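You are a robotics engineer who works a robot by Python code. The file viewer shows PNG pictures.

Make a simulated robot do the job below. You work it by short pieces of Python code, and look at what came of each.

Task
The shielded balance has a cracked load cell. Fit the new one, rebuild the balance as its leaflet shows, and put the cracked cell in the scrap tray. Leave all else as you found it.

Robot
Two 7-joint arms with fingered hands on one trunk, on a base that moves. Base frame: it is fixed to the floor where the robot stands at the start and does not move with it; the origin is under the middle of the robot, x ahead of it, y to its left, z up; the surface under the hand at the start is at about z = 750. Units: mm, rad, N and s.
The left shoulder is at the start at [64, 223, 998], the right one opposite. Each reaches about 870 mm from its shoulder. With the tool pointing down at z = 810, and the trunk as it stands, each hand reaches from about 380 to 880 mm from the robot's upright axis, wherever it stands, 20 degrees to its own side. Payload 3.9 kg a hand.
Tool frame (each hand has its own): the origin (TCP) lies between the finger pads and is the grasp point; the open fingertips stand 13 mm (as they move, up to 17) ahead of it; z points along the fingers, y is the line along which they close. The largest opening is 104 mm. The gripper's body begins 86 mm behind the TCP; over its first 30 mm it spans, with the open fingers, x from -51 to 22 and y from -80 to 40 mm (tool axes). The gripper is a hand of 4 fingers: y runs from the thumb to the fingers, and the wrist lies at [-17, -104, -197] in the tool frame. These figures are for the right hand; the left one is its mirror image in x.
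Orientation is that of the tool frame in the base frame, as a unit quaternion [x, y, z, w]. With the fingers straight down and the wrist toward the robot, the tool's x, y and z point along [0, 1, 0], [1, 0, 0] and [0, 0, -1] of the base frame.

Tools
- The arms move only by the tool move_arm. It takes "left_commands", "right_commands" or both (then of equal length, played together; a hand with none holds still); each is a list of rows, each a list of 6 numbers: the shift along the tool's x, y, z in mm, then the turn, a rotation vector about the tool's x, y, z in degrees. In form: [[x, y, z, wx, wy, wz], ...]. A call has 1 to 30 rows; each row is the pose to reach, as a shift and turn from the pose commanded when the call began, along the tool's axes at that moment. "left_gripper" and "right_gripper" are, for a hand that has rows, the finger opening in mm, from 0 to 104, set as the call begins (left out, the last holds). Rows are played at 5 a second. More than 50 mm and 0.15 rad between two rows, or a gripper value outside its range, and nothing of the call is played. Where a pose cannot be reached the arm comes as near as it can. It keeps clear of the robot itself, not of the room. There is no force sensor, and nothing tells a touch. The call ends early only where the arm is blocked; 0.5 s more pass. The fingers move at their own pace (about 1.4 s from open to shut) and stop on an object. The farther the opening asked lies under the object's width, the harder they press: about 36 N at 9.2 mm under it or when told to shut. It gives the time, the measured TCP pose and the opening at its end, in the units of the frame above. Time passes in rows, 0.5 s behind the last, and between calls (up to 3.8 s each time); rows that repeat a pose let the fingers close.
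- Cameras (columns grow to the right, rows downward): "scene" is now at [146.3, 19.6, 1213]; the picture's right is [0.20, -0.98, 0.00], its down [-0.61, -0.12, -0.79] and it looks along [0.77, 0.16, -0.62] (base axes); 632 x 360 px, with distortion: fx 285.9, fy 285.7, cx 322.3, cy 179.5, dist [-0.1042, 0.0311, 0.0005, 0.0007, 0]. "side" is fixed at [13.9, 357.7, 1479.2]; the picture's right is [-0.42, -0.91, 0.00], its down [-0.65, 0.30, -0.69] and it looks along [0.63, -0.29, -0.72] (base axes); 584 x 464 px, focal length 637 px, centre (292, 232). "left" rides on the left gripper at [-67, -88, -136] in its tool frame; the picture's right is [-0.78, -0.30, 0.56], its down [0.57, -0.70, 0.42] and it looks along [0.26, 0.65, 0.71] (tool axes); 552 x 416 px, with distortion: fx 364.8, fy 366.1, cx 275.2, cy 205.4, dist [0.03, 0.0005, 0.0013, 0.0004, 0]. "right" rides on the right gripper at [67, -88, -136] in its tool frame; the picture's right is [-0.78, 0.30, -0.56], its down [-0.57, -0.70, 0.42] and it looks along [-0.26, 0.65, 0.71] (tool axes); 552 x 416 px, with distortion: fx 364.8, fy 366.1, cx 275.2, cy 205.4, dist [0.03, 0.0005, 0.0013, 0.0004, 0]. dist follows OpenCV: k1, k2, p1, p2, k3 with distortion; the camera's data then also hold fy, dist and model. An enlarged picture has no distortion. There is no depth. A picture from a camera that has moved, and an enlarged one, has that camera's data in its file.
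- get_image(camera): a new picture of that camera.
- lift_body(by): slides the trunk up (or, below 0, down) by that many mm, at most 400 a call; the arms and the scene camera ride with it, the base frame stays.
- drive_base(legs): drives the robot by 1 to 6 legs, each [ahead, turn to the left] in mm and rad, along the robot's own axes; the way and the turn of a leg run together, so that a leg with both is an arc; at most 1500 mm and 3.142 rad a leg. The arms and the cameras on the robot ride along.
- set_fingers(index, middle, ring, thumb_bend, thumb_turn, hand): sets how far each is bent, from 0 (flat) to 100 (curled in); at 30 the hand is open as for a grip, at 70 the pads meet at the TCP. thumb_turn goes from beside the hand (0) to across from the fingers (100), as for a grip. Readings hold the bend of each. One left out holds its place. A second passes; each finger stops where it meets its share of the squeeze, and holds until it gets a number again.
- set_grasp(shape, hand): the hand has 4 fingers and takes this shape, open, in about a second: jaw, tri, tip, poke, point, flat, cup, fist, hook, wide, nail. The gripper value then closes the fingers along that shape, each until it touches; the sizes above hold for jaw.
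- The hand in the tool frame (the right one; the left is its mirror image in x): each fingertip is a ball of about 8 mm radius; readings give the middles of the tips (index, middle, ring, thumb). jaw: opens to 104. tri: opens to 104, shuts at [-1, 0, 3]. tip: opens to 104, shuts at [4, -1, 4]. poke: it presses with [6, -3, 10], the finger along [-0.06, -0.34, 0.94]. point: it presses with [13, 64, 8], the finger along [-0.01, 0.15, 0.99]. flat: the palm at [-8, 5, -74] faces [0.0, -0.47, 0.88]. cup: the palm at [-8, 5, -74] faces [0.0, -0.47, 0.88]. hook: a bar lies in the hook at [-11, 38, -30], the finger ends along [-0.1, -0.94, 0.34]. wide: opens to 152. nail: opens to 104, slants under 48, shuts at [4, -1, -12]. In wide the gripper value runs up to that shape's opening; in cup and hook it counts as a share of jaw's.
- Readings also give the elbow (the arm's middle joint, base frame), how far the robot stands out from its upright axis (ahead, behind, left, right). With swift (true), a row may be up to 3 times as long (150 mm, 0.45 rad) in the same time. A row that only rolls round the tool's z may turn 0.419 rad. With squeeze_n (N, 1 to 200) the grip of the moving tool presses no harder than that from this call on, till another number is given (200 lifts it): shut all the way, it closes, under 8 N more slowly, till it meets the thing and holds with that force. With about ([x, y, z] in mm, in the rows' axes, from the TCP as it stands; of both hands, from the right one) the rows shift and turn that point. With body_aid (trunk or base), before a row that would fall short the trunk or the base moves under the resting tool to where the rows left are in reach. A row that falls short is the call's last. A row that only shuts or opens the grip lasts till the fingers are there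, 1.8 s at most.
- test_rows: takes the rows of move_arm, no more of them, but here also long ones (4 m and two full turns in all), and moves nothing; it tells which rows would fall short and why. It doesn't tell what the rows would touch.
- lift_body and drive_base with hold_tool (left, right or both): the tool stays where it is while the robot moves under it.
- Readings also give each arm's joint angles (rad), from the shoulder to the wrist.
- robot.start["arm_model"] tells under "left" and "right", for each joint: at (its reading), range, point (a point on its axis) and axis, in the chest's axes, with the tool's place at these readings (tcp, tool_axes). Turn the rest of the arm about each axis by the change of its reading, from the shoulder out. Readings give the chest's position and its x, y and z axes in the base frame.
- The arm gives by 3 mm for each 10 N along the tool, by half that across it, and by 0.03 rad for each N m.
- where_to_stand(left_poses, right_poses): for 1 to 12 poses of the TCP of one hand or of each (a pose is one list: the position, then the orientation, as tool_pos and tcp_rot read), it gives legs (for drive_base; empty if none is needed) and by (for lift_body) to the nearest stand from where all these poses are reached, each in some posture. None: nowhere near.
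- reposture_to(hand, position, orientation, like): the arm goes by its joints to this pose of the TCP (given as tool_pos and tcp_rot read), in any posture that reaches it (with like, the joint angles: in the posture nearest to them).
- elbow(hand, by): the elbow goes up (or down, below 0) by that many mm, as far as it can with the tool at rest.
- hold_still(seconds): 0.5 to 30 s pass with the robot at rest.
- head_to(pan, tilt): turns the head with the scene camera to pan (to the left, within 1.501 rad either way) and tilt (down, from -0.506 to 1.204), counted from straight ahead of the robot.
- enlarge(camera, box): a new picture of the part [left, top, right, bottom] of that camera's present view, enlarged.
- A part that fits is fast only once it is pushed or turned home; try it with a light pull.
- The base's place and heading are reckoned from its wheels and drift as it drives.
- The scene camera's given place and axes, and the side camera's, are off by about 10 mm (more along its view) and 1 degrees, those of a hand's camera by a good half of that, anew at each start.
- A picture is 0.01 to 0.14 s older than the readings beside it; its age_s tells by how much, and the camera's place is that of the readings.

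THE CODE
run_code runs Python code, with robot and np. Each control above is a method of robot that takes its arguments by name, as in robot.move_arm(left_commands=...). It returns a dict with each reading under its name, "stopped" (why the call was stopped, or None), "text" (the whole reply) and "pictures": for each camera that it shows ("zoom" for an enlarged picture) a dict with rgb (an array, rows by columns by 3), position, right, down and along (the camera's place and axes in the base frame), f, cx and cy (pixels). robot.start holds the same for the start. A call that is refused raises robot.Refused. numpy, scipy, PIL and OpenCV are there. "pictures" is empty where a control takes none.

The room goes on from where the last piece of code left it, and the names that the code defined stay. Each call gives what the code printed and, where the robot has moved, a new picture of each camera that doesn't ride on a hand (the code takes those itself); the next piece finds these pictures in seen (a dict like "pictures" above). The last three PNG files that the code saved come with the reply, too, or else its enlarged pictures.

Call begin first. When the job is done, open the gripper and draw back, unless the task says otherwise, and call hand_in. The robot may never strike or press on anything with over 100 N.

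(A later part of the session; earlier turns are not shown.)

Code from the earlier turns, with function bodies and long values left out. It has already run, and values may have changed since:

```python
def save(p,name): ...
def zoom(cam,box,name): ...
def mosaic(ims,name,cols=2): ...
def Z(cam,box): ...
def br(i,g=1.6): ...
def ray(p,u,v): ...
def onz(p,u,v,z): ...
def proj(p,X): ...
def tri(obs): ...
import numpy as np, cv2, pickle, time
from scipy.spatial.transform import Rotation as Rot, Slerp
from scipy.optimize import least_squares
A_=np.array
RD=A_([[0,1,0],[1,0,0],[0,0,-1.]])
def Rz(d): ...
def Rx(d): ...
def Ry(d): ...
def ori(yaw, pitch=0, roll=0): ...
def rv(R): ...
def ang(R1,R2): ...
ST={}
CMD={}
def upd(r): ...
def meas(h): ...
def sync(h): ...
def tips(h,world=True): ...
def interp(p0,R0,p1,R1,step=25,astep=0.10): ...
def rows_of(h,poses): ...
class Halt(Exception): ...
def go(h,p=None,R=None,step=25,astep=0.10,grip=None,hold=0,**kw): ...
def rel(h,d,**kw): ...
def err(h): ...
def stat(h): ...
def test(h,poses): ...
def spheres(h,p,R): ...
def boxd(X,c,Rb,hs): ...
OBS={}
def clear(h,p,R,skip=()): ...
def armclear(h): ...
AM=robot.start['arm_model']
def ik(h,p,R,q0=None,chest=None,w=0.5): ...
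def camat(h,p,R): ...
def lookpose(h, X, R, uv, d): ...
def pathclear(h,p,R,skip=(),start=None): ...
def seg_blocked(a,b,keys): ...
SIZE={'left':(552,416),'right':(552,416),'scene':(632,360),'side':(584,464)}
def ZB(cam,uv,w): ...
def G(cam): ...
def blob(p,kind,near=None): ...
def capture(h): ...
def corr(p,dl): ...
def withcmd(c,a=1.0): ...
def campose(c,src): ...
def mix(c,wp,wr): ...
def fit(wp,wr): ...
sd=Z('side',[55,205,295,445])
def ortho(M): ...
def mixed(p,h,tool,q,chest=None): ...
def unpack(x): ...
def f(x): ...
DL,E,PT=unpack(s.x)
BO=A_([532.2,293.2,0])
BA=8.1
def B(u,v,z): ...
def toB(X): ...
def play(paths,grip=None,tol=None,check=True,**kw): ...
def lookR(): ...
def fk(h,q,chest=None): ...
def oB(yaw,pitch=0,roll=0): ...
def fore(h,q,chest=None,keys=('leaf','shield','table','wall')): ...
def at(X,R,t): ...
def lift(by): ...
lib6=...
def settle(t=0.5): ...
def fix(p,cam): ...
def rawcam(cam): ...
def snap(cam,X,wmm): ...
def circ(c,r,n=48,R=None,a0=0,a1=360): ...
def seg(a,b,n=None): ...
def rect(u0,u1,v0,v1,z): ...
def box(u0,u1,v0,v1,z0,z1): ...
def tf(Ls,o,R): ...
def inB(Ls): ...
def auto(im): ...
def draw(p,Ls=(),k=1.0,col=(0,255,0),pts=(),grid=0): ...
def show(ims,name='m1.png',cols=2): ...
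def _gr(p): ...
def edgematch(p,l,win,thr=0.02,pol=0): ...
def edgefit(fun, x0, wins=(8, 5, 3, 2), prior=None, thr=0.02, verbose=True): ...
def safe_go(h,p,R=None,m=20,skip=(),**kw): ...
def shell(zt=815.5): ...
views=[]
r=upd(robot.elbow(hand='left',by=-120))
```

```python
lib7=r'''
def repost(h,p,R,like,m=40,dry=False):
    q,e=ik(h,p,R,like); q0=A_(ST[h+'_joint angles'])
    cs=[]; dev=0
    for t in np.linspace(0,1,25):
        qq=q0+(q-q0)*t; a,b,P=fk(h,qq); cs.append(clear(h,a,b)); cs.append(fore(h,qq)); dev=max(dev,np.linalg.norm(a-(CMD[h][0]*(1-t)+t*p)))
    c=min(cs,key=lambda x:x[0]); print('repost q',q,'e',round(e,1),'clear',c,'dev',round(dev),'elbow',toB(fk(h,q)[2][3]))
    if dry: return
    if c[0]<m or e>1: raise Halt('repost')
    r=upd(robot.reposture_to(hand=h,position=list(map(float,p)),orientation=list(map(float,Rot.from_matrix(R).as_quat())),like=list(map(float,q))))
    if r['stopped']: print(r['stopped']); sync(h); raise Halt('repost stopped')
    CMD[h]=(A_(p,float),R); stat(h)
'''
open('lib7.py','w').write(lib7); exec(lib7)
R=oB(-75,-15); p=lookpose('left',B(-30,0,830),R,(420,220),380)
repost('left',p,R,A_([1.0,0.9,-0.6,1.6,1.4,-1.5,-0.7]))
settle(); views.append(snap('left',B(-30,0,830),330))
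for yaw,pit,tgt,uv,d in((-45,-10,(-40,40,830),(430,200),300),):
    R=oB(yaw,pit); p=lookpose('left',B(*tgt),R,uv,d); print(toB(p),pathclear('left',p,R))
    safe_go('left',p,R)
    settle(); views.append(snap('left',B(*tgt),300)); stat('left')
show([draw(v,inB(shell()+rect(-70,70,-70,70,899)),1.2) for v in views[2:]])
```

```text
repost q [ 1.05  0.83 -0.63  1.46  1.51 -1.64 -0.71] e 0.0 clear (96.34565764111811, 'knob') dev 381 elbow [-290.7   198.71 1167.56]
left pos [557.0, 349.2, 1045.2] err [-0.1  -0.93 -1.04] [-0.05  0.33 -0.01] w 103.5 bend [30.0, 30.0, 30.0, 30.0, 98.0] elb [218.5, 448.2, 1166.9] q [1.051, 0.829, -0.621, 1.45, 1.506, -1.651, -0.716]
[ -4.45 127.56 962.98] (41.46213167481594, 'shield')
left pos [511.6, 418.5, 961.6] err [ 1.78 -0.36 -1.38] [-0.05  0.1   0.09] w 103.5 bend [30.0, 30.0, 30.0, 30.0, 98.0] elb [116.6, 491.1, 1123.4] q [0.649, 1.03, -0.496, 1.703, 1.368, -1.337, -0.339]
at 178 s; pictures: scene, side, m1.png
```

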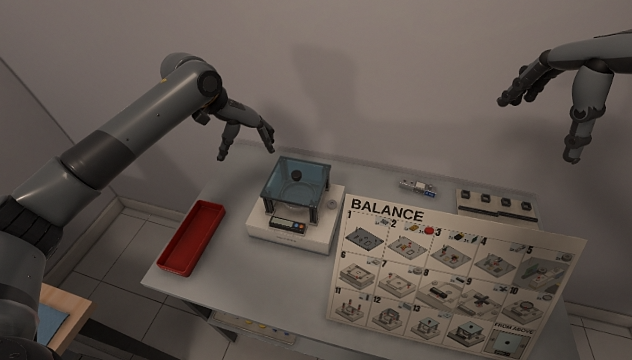

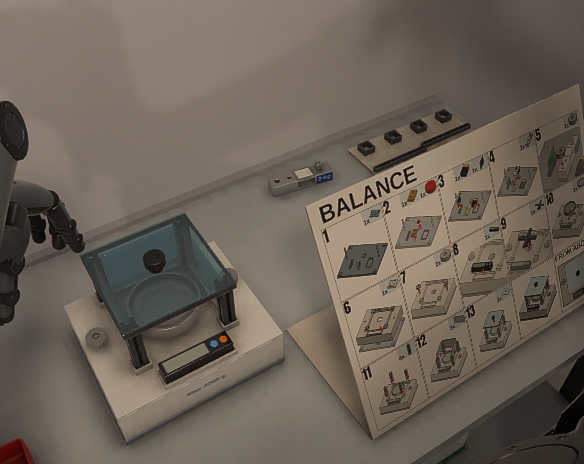

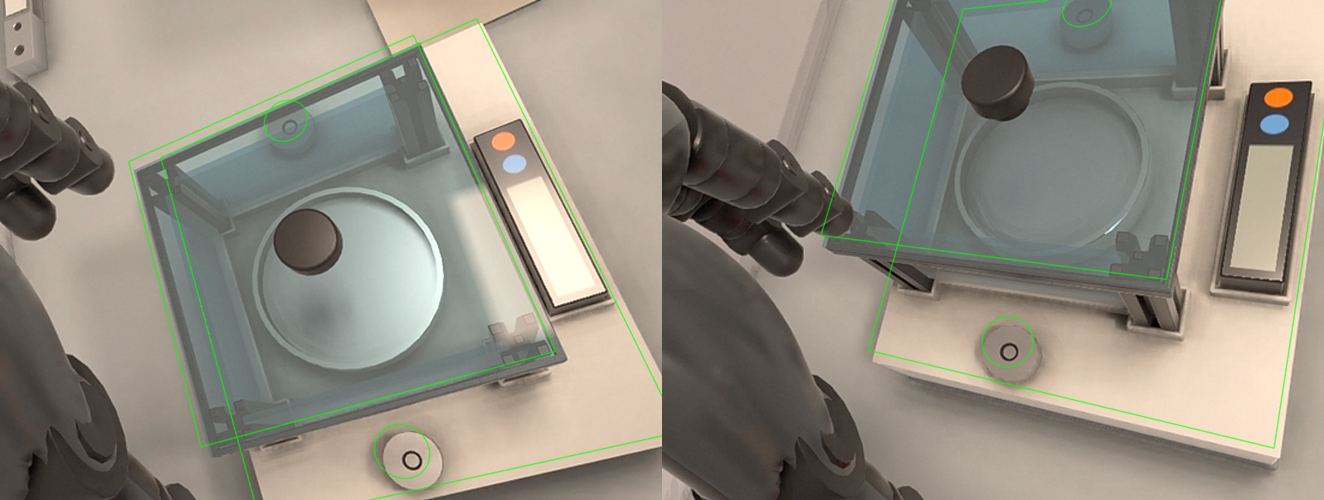

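```python
def pk(v,x,y,k=1.2): return (v,(x+.5)/k-.5,(y+.5)/k-.5)
nL=tri([pk(views[2],412,460),pk(views[3],347,352),pk(views[0],203,350),pk(views[1],249,279)]); nR=tri([pk(views[2],290,127),pk(views[3],423,15),pk(views[0],369,64)])
print(nL,nR,toB(nL[0]),toB(nR[0]))
c0=(nL[0]+nR[0])/2; d_=nL[0]-nR[0]; h0=np.degrees(np.arctan2(-d_[0],d_[1])); print(c0,h0,np.linalg.norm(d_))
nm=['x','y','h','zc','uf','ub','hw','zn','rn','zl','hl','zk','rk','zp','rp','rpi','rs']
x_0=[c0[0],c0[1],h0,815.5,-107.6,80,108,830.5,12.5,899,70,918,12.5,846,42,39,3.8]
def model(x):
    d=dict(zip(nm,x)); o=A_([d['x'],d['y'],0]); R=Rz(d['h']); out=[]
    z=d['zc']; w=d['hw']; uf=d['uf']; ub=d['ub']; hl=d['hl']; zl=d['zl']
    for i,v0 in enumerate(views):
        v=corr(v0,x[len(nm)+6*i:len(nm)+6*i+6]); v['_g']=_gr(v0)
        Ls=[seg((uf,-w,z),(uf,w,z)),seg((uf,w,z),(ub,w,z)),seg((uf,-w,z),(-60,-w,z)),seg((ub,w,z),(ub,90,z)),circ((0,90,d['zn']),d['rn'],24),circ((0,0,d['zk']),d['rk'],24),circ((0,0,d['zp']),d['rp']),circ((0,0,d['zp']),d['rpi'])]
        Ls+=[seg((hl,-hl,zl),(hl,hl,zl)),seg((-hl,-hl,zl),(hl,-hl,zl))]
        out+=[(v,l) for l in tf(Ls,o,R)]
    return out
xx=edgefit(model,np.r_[x_0,np.zeros(6*len(views))],wins=(5,3,2,2),prior=np.r_[np.ones(len(nm))*5,np.tile([.25,.25,.25,.5,.5,.5],len(views))])
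print(dict(zip(nm,np.round(xx[:len(nm)],2)))); print(xx[len(nm):].reshape(-1,6))
M_=model(xx); n_=len(M_)//len(views)
show([draw(M_[i*n_][0],[l for p,l in M_[i*n_:(i+1)*n_]],1.2) for i in range(len(views))])
```

```text
(array([515.93, 386.89, 831.39]), [0.4, 0.3, 0.8, 0.9]) (array([543.34, 208.73, 830.02]), [0.4, 0.6, 0.3]) [ -2.9   95.05 831.39] [ -0.87 -85.19 830.02]
[529.64 297.81 830.7 ] 8.746580545571794 180.2604006349188
Traceback (most recent call last):
  File "code26", line 16, in <module>
    xx=edgefit(model,np.r_[x_0,np.zeros(6*len(views))],wins=(5,3,2,2),prior=np.r_[np.ones(len(nm))*5,np.tile([.25,.25,.25,.5,.5,.5],len(views))])
ValueError: operands could not be broadcast together with shapes (59,2) (63,2)
at 178 s; pictures: none, as the robot has not moved
```

```python
def seg(a,b,n=20):
    a=A_(a,float); b=A_(b,float)
    return a+(b-a)*np.linspace(0,1,n+1)[:,None]
xx=edgefit(model,np.r_[x_0,np.zeros(6*len(views))],wins=(5,3,2,2),prior=np.r_[np.ones(len(nm))*5,np.tile([.25,.25,.25,.5,.5,.5],len(views))])
print({k:float(v) for k,v in zip(nm,np.round(xx[:len(nm)],2))}); print(xx[len(nm):].reshape(-1,6))
M_=model(xx); n_=len(M_)//len(views)
show([draw(M_[i*n_][0],[l for p,l in M_[i*n_:(i+1)*n_]],1.2) for i in range(len(views))])
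```

```text
fit n 923 of 1096 med px 0.12
{'x': 529.5, 'y': 297.73, 'h': 8.72, 'zc': 816.36, 'uf': -107.9, 'ub': 78.33, 'hw': 108.06, 'zn': 830.96, 'rn': 12.63, 'zl': 896.31, 'hl': 70.16, 'zk': 919.21, 'rk': 12.61, 'zp': 839.88, 'rp': 42.88, 'rpi': 42.88, 'rs': 3.8}
[[-0.03  0.05  0.01 -0.17  0.12 -0.12]
 [ 1.11 -0.03 -0.05  0.23  0.11 -0.07]
 [-0.08 -0.01  0.03  0.03 -0.08 -0.  ]
 [ 0.08  0.05 -1.92  0.    0.15  0.05]]
at 178 s; pictures: m1.png
```

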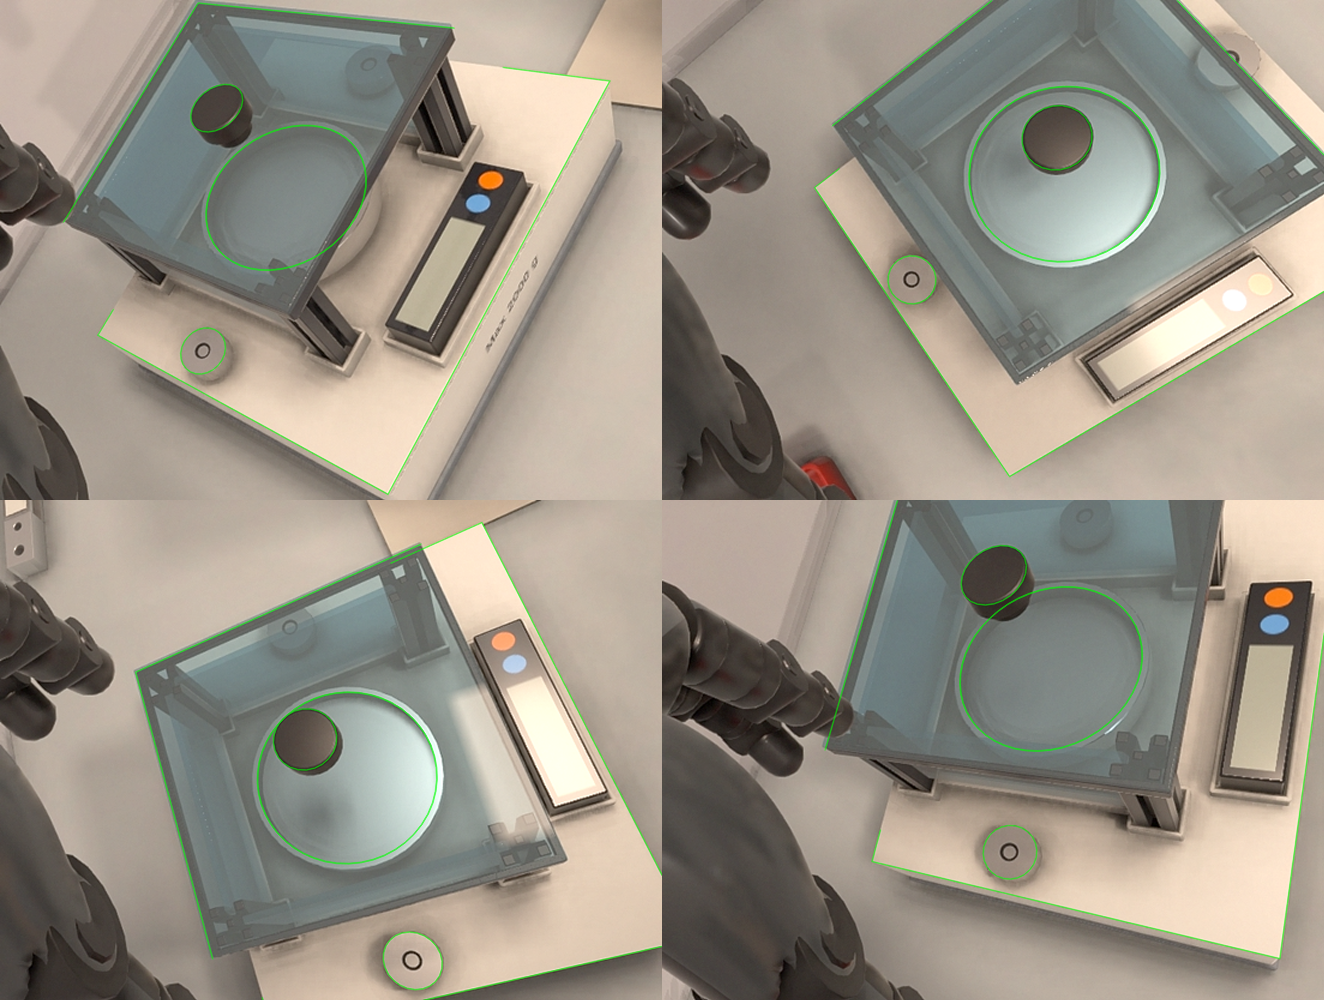

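```python
BO0,BA0=BO.copy(),BA
BO=A_([529.5,297.75,0]); BA=8.72
TR=Rz(BA-BA0); 
def new(X): return (A_(X)-BO0)@TR.T+BO
for k in OBS: OBS[k]=(new(OBS[k][0]),TR@OBS[k][1],OBS[k][2])
sdc=corr(sd,DL['side']); sdc['position']=new(sdc['position'])
for n in('right','down','along'): sdc[n]=TR@sdc[n]
R0_=ortho(np.stack([sd['right'],sd['down'],sd['along']],1)); R1_=np.stack([sdc['right'],sdc['down'],sdc['along']],1)
DL['side']=np.r_[R0_.T@(sdc['position']-sd['position']),1000*rv(R0_.T@R1_)]; print(DL['side'])
ZC=816.0; ZN=830.8
def shell(): return rect(-108,78,-108,108,ZC)+[circ((0,s*90,ZN),12.7) for s in(1,-1)]
safe_go('left',B(-90,215,1000),oB(-20)); stat('left')
R=oB(70,-10); p=lookpose('right',B(-20,-30,830),R,(150,210),380); print(toB(p),pathclear('right',p,R),ik('right',p,R))
safe_go('right',p+[0,0,60],R); stat('right'); print(fore('right',ST['right_joint angles']))
settle(); rv_=[snap('right',B(-20,-30,830),330)]
s1=snap('side',B(-15,0,830),400); s2=snap('scene',B(-15,0,830),400)
show([draw(v,inB(shell()+rect(-70,70,-70,70,899)),1.1) for v in(rv_[0],s1,s2)])
```

```text
[ 13.27   9.47   8.53  11.4  -19.89 -13.55]
left pos [407.9, 500.0, 998.3] err [-0.05  3.38 -1.7 ] [ 0.32 -0.03  0.16] w 103.5 bend [30.0, 30.0, 30.0, 30.0, 98.0] elb [-41.8, 511.4, 1156.8] q [-0.056, 1.344, 0.08, 2.072, 1.377, -1.054, 0.002]
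[  17.17 -118.5  1036.56] (86.00350505138412, 'leaf') (array([ 1.2 ,  0.59, -0.91,  1.62,  1.31, -1.35,  0.04]), np.float64(0.023181577270764576))
right pos [565.3, 184.3, 1095.9] err [ 0.86  1.07 -0.66] [-0.17 -0.16  0.  ] w 96.8 bend [30.0, 30.0, 30.0, 35.0, 97.0] elb [428.0, -188.6, 1195.0] q [1.279, 0.583, -0.838, 1.593, 1.36, -1.457, 0.047]
(136, 'leaf')
at 189 s; pictures: scene, side, m1.png
```

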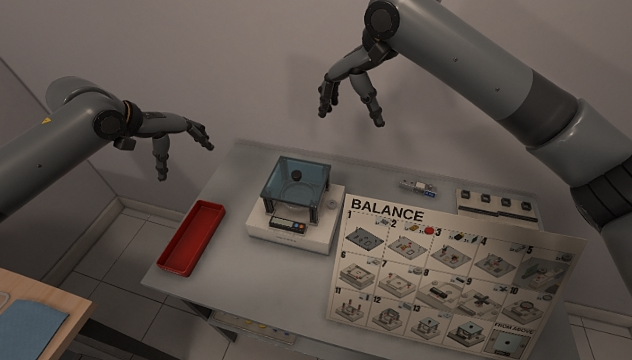

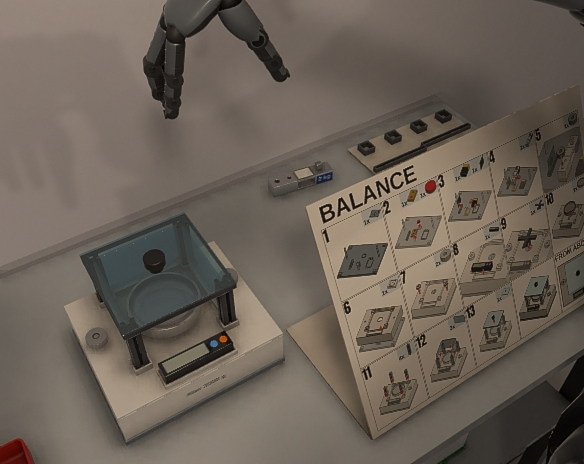

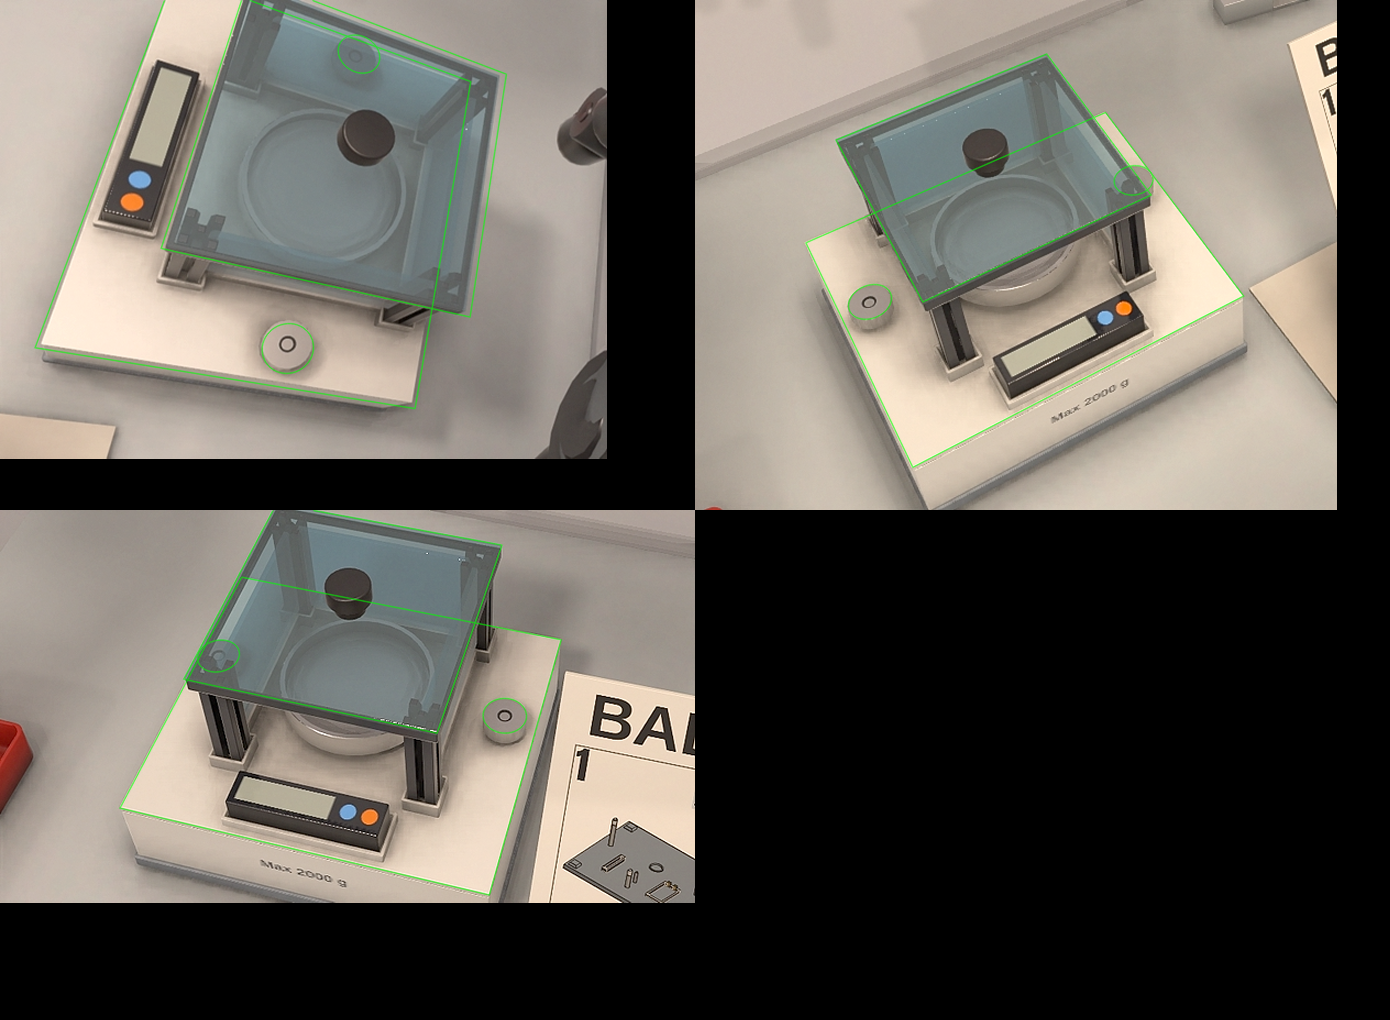

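```python
Ob=new(PT['o']); Bb=new(PT['b']); print(toB(Ob),toB(Bb))
rng=np.random.default_rng(1); cands=[]
for k in range(4000):
    R=oB(rng.uniform(20,110),rng.uniform(-30,15),rng.uniform(-20,20))
    uv=(rng.uniform(60,200),rng.uniform(60,340)); d=rng.uniform(220,380); T=B(-50,-60,830)
    p=lookpose('right',T,R,uv,d)
    if clear('right',p,R)[0]<35: continue
    w=p+R@[-17,-104,-197]
    if w[2]<1115 or np.linalg.norm(w-[119,-200,1221])>600: continue
    c=camat('right',p,R)
    if seg_blocked(c['position'],Ob,['leaf','shield']): continue
    cands.append((p,R,uv,d))
F=A_([np.r_[rv(RD.T@R)*2,A_(uv)/150,d/80] for p,R,uv,d in cands]); print(len(F))
sel=[int(np.argmin(np.linalg.norm(F-F.mean(0),axis=1)))]
while len(sel)<10:
    dm=np.min([np.linalg.norm(F-F[s],axis=1) for s in sel],0); sel.append(int(np.argmax(dm)))
todo=[cands[s] for s in sel]
while todo:
    todo.sort(key=lambda c:np.linalg.norm(c[0]-CMD['right'][0])+200*ang(c[1],CMD['right'][1]))
    p,R,uv,d=todo.pop(0)
    try: safe_go('right',p,R,m=28)
    except Halt: continue
    settle(); rv_.append(snap('right',B(-45,-55,830),220)); print(toB(p),err('right'),fore('right',ST['right_joint angles']),ST['right_joint angles'])
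    if fore('right',ST['right_joint angles'])[0]<35: break
show([draw(v,inB(shell()),0.6) for v in rv_],cols=4)
```

```text
[-89.95 -35.91 836.15] [-89.95 -23.61 836.18]
797
[   5.73 -141.02 1003.6 ] (array([ 2.46, -1.53,  0.5 ]), array([0.17, 0.09, 0.35])) (96, 'leaf') [1.026, 0.703, -0.915, 1.827, 1.129, -1.229, 0.099]
[ -39.95  -85.5  1035.52] (array([0.93, 1.32, 0.48]), array([0.19, 0.14, 0.13])) (119, 'leaf') [1.25, 0.469, -0.901, 1.538, 1.541, -1.48, -0.449]
[-57.46 -27.16 962.07] (array([0.58, 0.51, 4.73]), array([ 0.22, -0.02,  0.14])) (77, 'leaf') [1.086, 0.468, -1.063, 1.754, 1.169, -1.11, -0.501]
[  34.31 -110.99  993.37] (array([-0.94, -2.45,  4.63]), array([-0.12,  0.14,  0.18])) (125, 'leaf') [1.307, 0.49, -1.127, 1.536, 1.23, -1.398, -0.696]
[  86.62 -208.03  954.68] (array([1.54, 1.24, 1.82]), array([0.26, 0.06, 0.27])) (63, 'leaf') [0.993, 0.67, -0.749, 1.307, 1.742, -1.222, -1.194]
[  -1.07 -119.34  947.56] (array([-1.63,  2.18,  0.24]), array([ 0.1 , -0.08,  0.06])) (34, 'leaf') [0.684, 0.597, -0.883, 1.916, 0.548, -1.089, 0.874]
at 215 s; pictures: scene, side, m1.png
```

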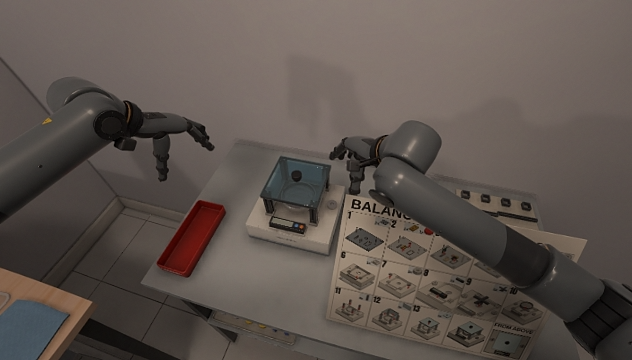

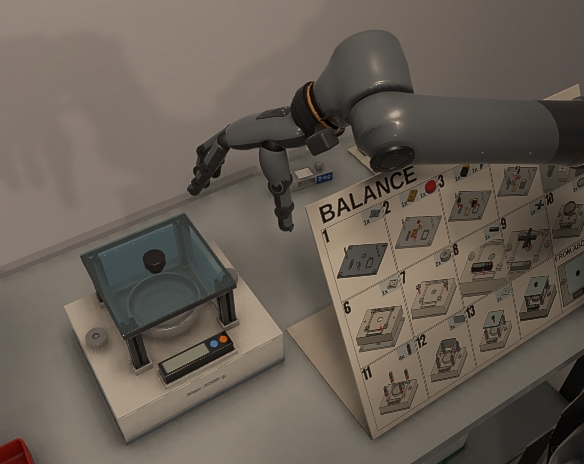

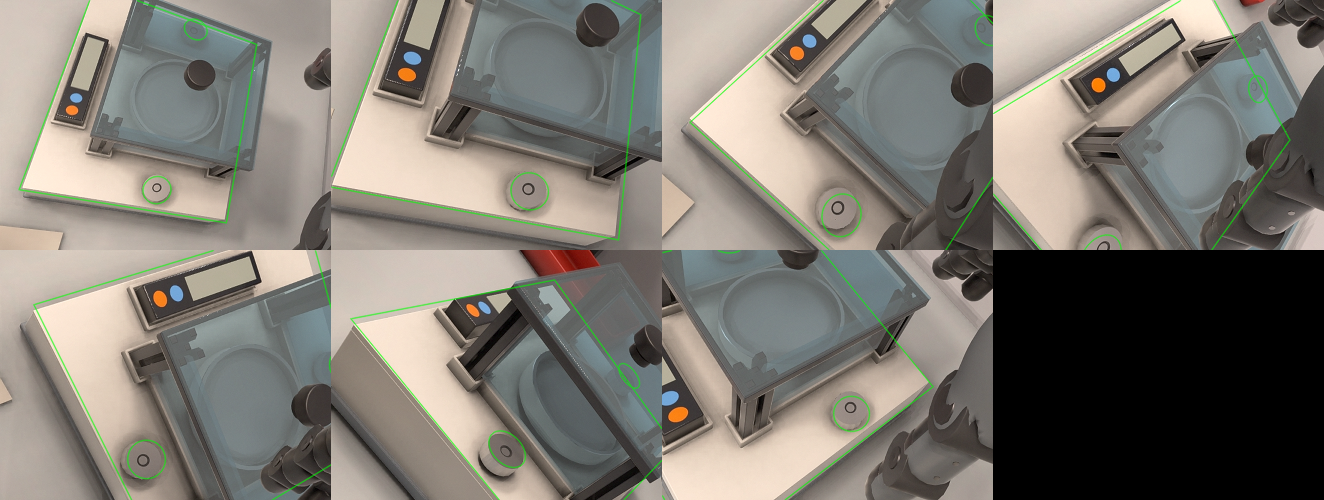

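```python
def jaxes(h,q):
    m=AM[h]; R=np.eye(3); out=[]
    for i in range(7):
        a=A_(m['axis'][i]); out.append(A_(ST['chest axes']).T@R@a); R=R@Rot.from_rotvec(a/np.linalg.norm(a)*(q[i]-m['at'][i])).as_matrix()
    return A_(out)
q=ST['right_joint angles']; P=fk('right',q)[2]; ax=jaxes('right',q)
s1=snap('side',P[5],450); s2=snap('scene',P[5],500)
Ls=[seg(P[3],P[5]),seg(P[5],P[6])]+[circ(P[5]+ax[5]*t,40,R=np.stack([ax[4],np.cross(ax[5],ax[4]),ax[5]],1)) for t in(-100,-50,0,50)]
show([draw(v,Ls,1.1,pts=[P[5],P[5]+ax[5]*100]) for v in(s1,s2)],'m1.png'); print(toB(P[5]),ax[5]@Rz(BA))
rel('right',[0,0,90])
Vs=[v['un'] for v in rv_]
def rmodel(x,first=False):
    out=[]
    for i,v0 in enumerate(Vs):
        v=corr(v0,x[:6]+x[6+6*i:12+6*i]); v['_g']=_gr(v0); z=ZC
        Ls=[seg((-108,-108,z),(-108,60,z)),seg((-108,-108,z),(78,-108,z)),seg((78,-108,z),(78,-85,z),6),circ((0,-90,ZN),12.7,24),circ((0,0,919.2),12.7,24),circ((-89.95,-35.9,836.4),4.75,16),circ((-89.95,-23.65,836.4),4.75,16)]
        out+=[(v,l) for l in inB(Ls)]
    return out
ob=[]
for i,v in enumerate(Vs[:6]):
    o=blob(v,'o'); ob.append((v,Ob,o)) if o is not None else None
for i,uv in{0:(156,187),1:(528-331,189),2:(837-662,208),4:(143,460-250),5:(505-331,451-250),6:(850-662,407-250)}.items(): ob.append((Vs[i],B(0,-90,ZN),A_(uv)/0.6))
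s=least_squares(lambda x:np.r_[np.concatenate([proj(corr(v,x),X)-uv for v,X,uv in ob])/2,x/[5,5,5,8,8,8]],np.zeros(6),loss='soft_l1'); print(s.x,s.fun)
xx=edgefit(rmodel,np.r_[s.x,np.zeros(6*len(Vs))],wins=(6,4,2,2),prior=np.r_[[5,5,5,8,8,8],np.tile([.2,.2,.2,.4,.4,.4],len(Vs))])
print(xx.reshape(-1,6)); DL['right']=xx[:6]+xx[6:].reshape(-1,6).mean(0)
M_=rmodel(xx); n_=len(M_)//len(Vs)
show([draw(M_[i*n_][0],[l for p,l in M_[i*n_:(i+1)*n_]],0.6) for i in range(len(Vs))],'m2.png',4)
```

```text
[ -79.53 -232.27 1120.99] [ 0.86 -0.35  0.36]
[  2.96   0.36 -10.27  -1.73   4.99   3.75] [-0.61 -0.27  0.39  0.17  0.54  0.66 -0.65 -0.01  0.14  0.44 -0.21  0.04  0.04 -0.58  0.8  -0.04  0.35 -0.11 -0.4  -1.03 -0.57  0.56  0.59  0.07
 -2.05 -0.22  0.62  0.47]
fit n 775 of 931 med px 0.26
[[ 1.51 -0.34 -9.88 -3.73  7.56  3.49]
 [ 0.   -0.41 -0.08  0.05 -1.46 -0.04]
 [ 0.21 -0.01  0.16  0.02  0.09  0.03]
 [ 0.68  0.44  0.05 -0.04  0.05 -0.03]
 [-0.03  0.09 -0.07 -0.01 -0.07 -0.05]
 [ 0.56 -0.05  0.03  0.05  0.05  0.07]
 [-0.64 -0.58 -0.03 -0.02  0.   -0.02]
 [-0.07  0.79  0.01 -0.04 -0.07  0.05]]
at 220 s; pictures: scene, side, m1.png, m2.png
```

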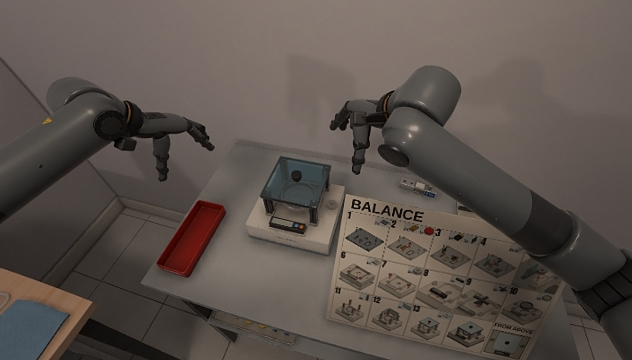

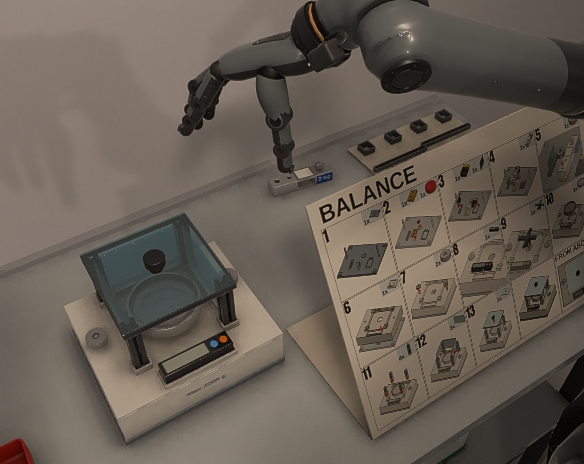

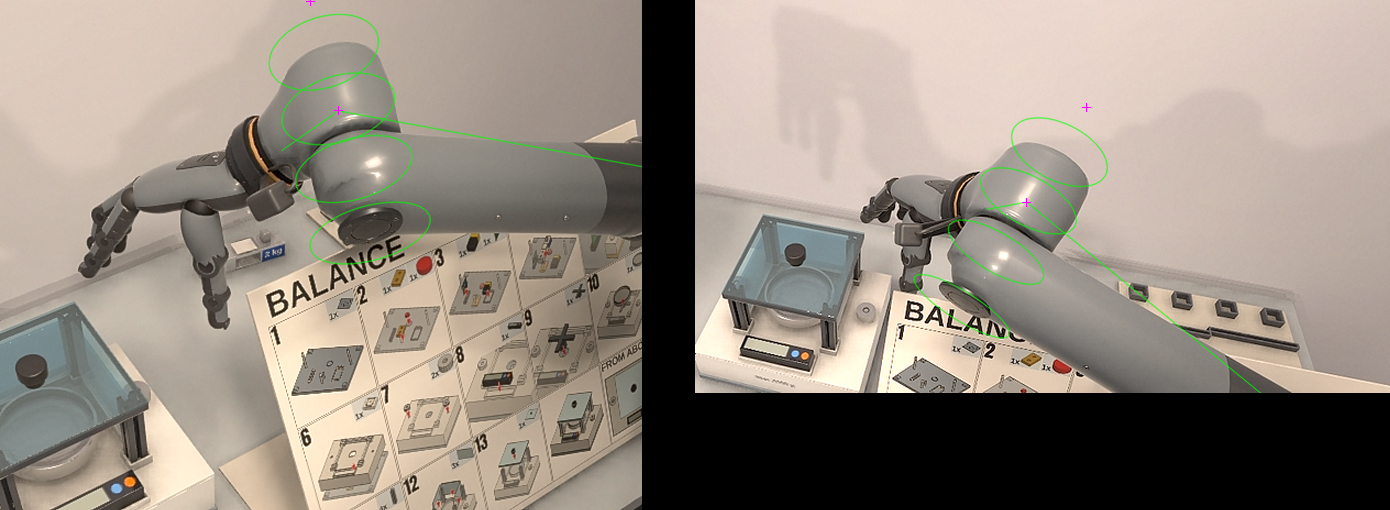

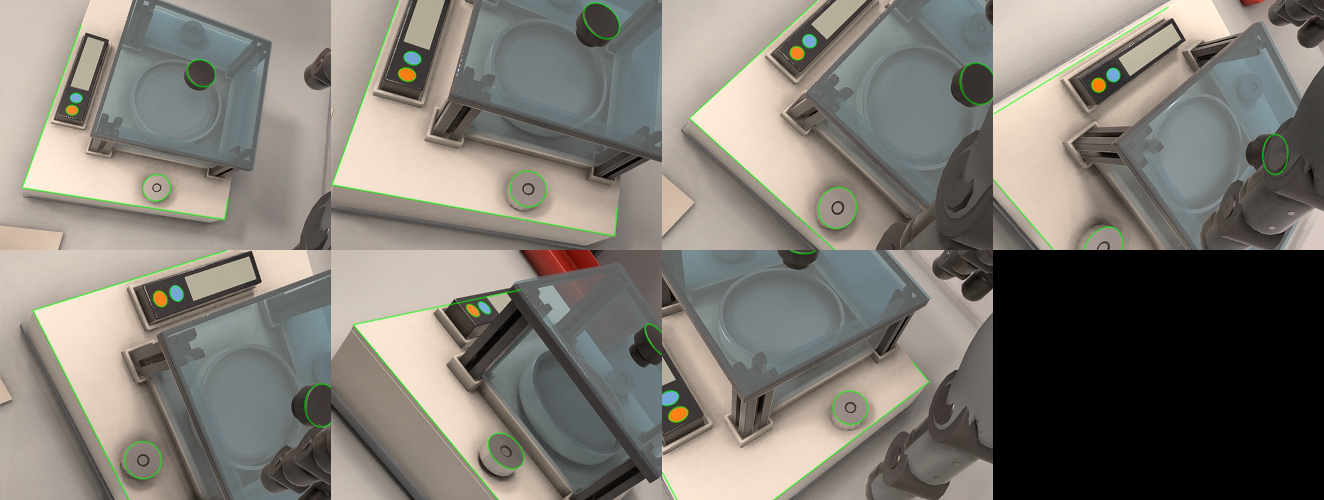

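```python
lib8=r'''
CAP={'right':-1,'left':1}
def armpts(h,q,chest=None):
    P=fk(h,q,chest)[2]; m=AM[h]; R=np.eye(3)
    for i in range(5):
        a=A_(m['axis'][i]); R=R@Rot.from_rotvec(a/np.linalg.norm(a)*(q[i]-m['at'][i])).as_matrix()
    C=A_(ST['chest axes']).T if chest is None else chest[1]
    ax=C@R@A_(m['axis'][5])*CAP[h]; e=P[5]+55*ax
    X=[e+(P[3]-e)*t for t in np.linspace(0,1,16)]+[P[5]+68*ax,P[5]-8*ax,P[6]]
    return A_(X),np.r_[np.linspace(42,50,16),34,45,42]
def fore(h,q,chest=None,keys=('leaf','shield','table','wall')):
    X,r=armpts(h,q,chest)
    return min((round(float((boxd(X,*OBS[k])-r).min())),k) for k in keys if k in OBS)
def topview(p,z,u0,u1,v0,v1,s=1.5,grid=50):
    vv,uu=np.meshgrid(np.arange(v1,v0,-1/s),np.arange(u1,u0,-1/s))
    X=np.stack([uu.ravel(),vv.ravel(),np.full(uu.size,z)],1)@Rz(BA).T+BO
    uv=proj(p,X).reshape(*uu.shape,2).astype(np.float32)
    im=cv2.remap(auto(p['rgb']),uv[...,0],uv[...,1],cv2.INTER_CUBIC); ov=im.copy()
    if grid:
        for u in np.arange(np.ceil(u0/grid)*grid,u1,grid):
            y=int(round((u1-u)*s)); cv2.line(ov,(0,y),(im.shape[1],y),(0,200,255),1); cv2.putText(im,'%g'%u,(2,y-2),0,0.4,(255,255,0),1);cv2.putText(ov,'%g'%u,(2,y-2),0,0.4,(255,255,0),1)
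        for v in np.arange(np.ceil(v0/grid)*grid,v1,grid):
            x=int(round((v1-v)*s)); cv2.line(ov,(x,0),(x,im.shape[0]),(0,200,255),1); cv2.putText(im,'%g'%v,(x+2,12),0,0.4,(255,255,0),1);cv2.putText(ov,'%g'%v,(x+2,12),0,0.4,(255,255,0),1)
    return cv2.addWeighted(ov,0.35,im,0.65,0)
'''
open('lib8.py','w').write(lib8); exec(lib8)
safe_go('right',B(-30,-400,1130),oB(20)); stat('right'); settle()
t1=snap('scene',B(-40,-70,750),1100); t2=rawcam('side')
save({'rgb':topview(t1,750,-340,260,-480,360)},'m1.png')
X,r_=armpts('left',ST['left_joint angles']); t3=rawcam('scene')
show([draw(t3,[X[:16]],1.5,pts=X[16:]),topview(t2,750,-340,260,-480,360,1.0)],'m2.png',1)
```

```text
right pos [561.1, -100.8, 1131.4] err [0.61 1.37 1.4 ] [ 0.24 -0.27  0.2 ] w 96.8 bend [30.0, 30.0, 30.0, 35.0, 97.0] elb [303.1, -419.3, 1154.4] q [0.471, 1.222, -0.101, 2.321, 1.18, -1.524, 0.66]
at 229 s; pictures: scene, side, m1.png, m2.png
```

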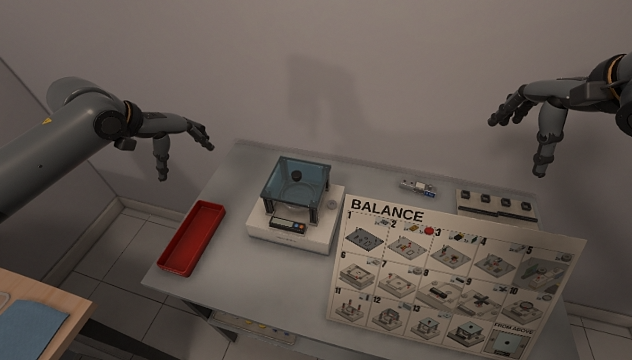

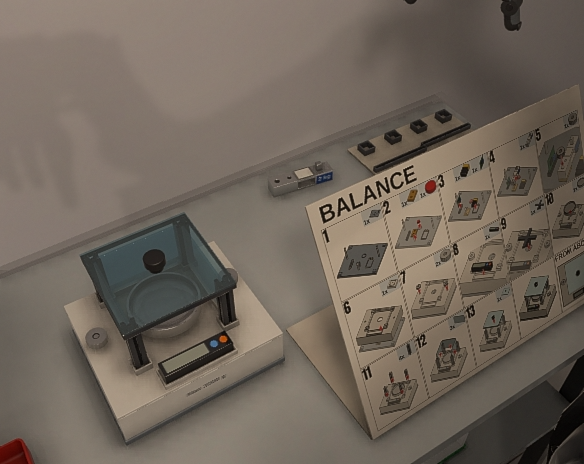

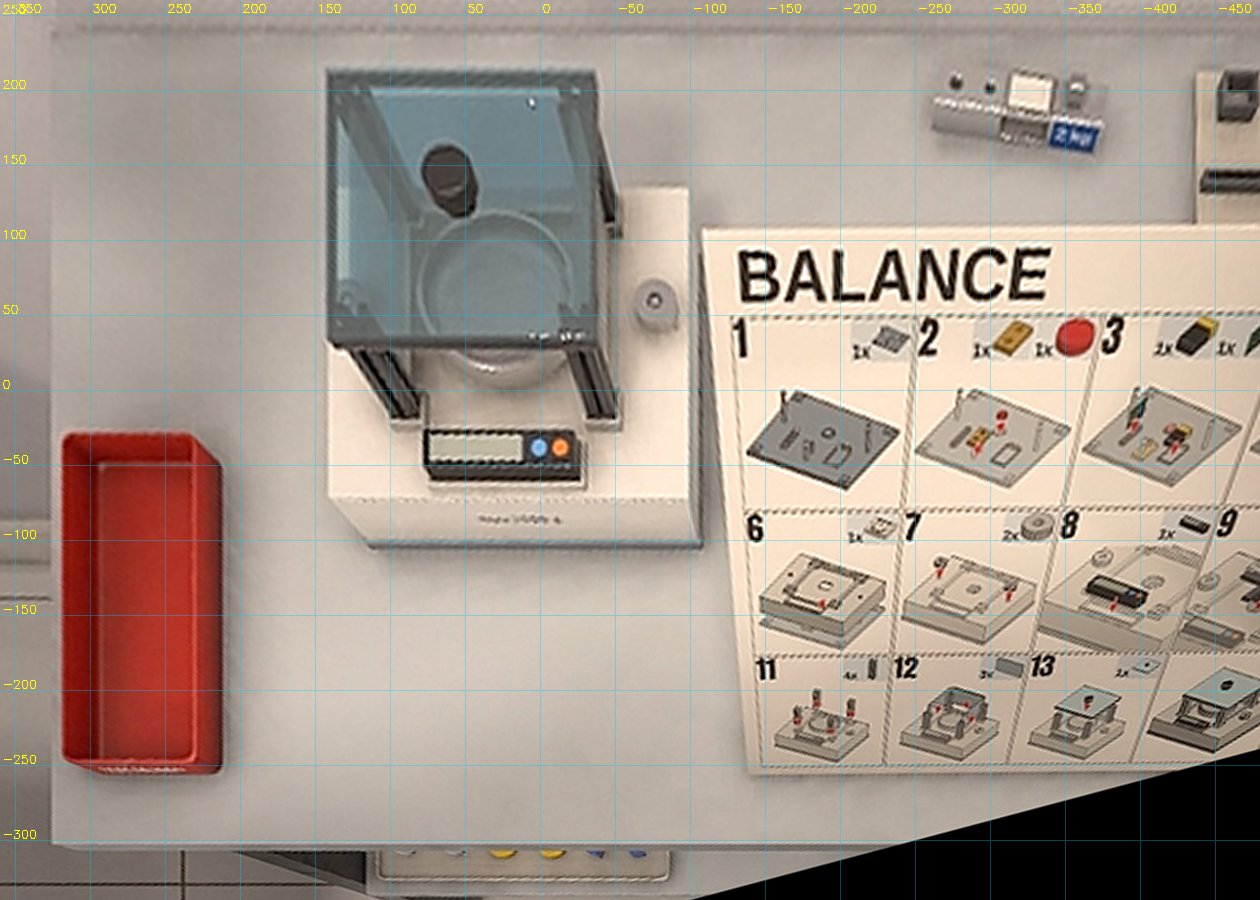

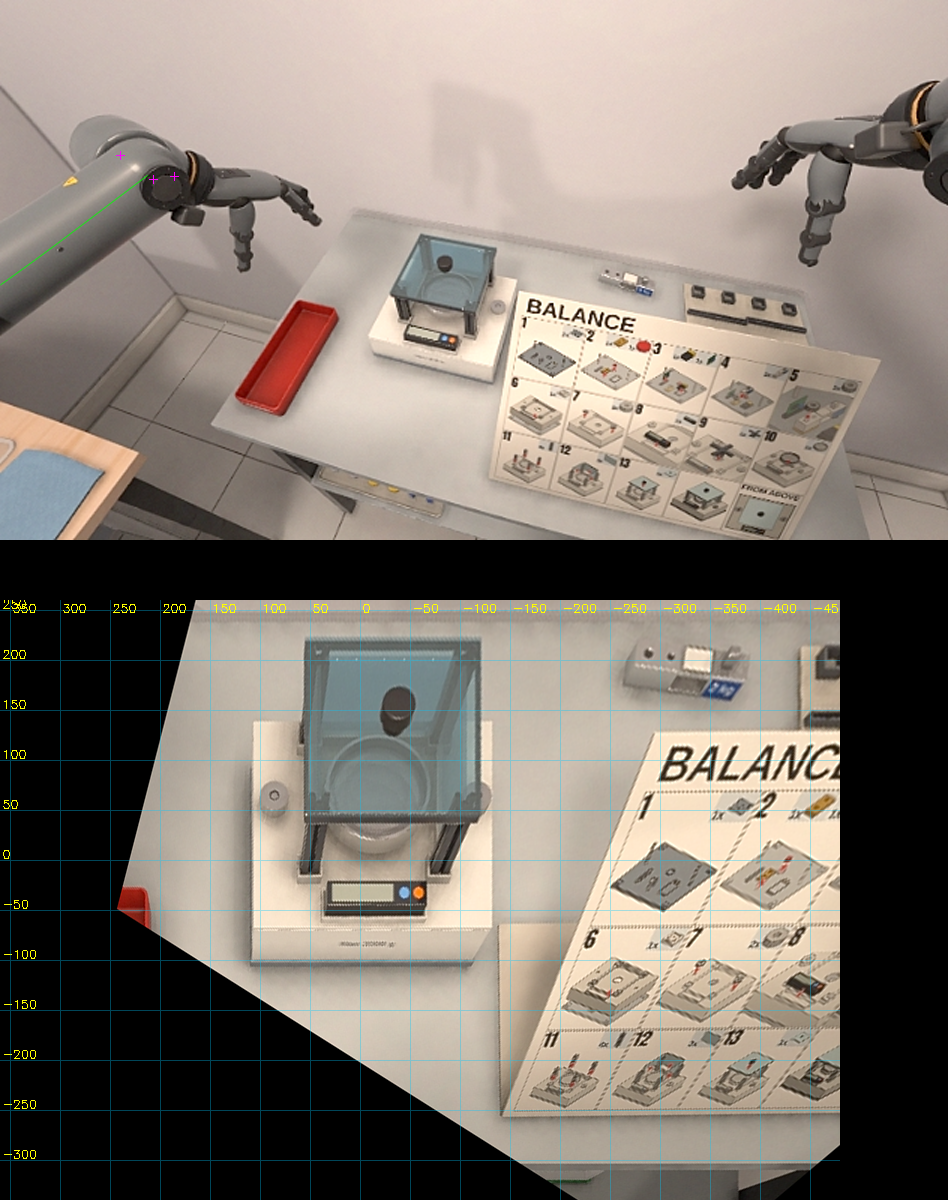

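```python
OBS['table']=(B(-32,-175,725),Rz(BA),A_([270,500,25.])); OBS['wall']=(B(238+50,0,1000),Rz(BA),A_([50,1500,1000.])); OBS['tray']=(B(-151,254,766),Rz(BA),A_([104,46,16.]))
lib9=r'''
def trim(h,k=0.85,tol=0.7,n=2):
    for i in range(n):
        settle(); p,R=CMD[h]; pm,Rm=meas(h); e=pm-p; w=rv(Rm@R.T)
        if np.linalg.norm(e)<tol and np.linalg.norm(w)<0.005: break
        CMD[h]=(p+k*e,Rot.from_rotvec(0.7*w).as_matrix()@R); go(h,p,R)
    settle()
def shape(h,s,w=None):
    upd(robot.set_grasp(shape=s,hand=h))
    if w is not None: go(h,grip=w,hold=4)
def tipcircles(p,h,idx=(0,1,2,3)):
    out=[]
    for t in tips(h)[list(idx)]:
        d=t-p['position']; d/=np.linalg.norm(d); a=np.cross(d,[0,0,1.]); a/=np.linalg.norm(a); out.append(circ(t,8,24,np.stack([a,np.cross(d,a),d],1)))
    return out
def look(X,w=120,cams=('left','scene','side'),h='left',Ls=(),name='m1.png',k=1.0,idx=(0,1,2,3),pts=()):
    ps=[snap(c,X,w) for c in cams]
    show([draw(p,list(Ls)+(tipcircles(p,h,idx) if h else []),k,pts=pts) for p in ps],name); return ps
'''
open('lib9.py','w').write(lib9); exec(lib9)
shape('left','tri',52)
R=oB(-35); Rl=R; plid,_=at(B(0,0,913),R,[1.0,1.3,3.7])
safe_go('left',plid+[0,0,70],R); safe_go('left',plid+[0,0,22],R,m=3,skip=('knob',)); trim('left'); stat('left'); print(toB(tips('left')))
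ps=look(B(0,0,920),150,Ls=inB([circ((0,0,919.2),12.7)]))
```

```text
left pos [528.1, 300.4, 939.1] err [0.21 2.97 0.4 ] [-0.06  0.1  -0.28] w 52.4 bend [50.0, 50.0, 95.0, 51.0, 100.0] elb [112.1, 474.9, 1087.1] q [0.56, 0.932, -0.623, 1.948, 1.018, -1.101, 0.136]
[[ 20.15 -24.25 935.68]
 [ 33.17  -8.11 935.35]
 [ 10.89  31.29 993.26]
 [-28.56  23.07 935.93]]
at 245 s; pictures: scene, side, m1.png
```

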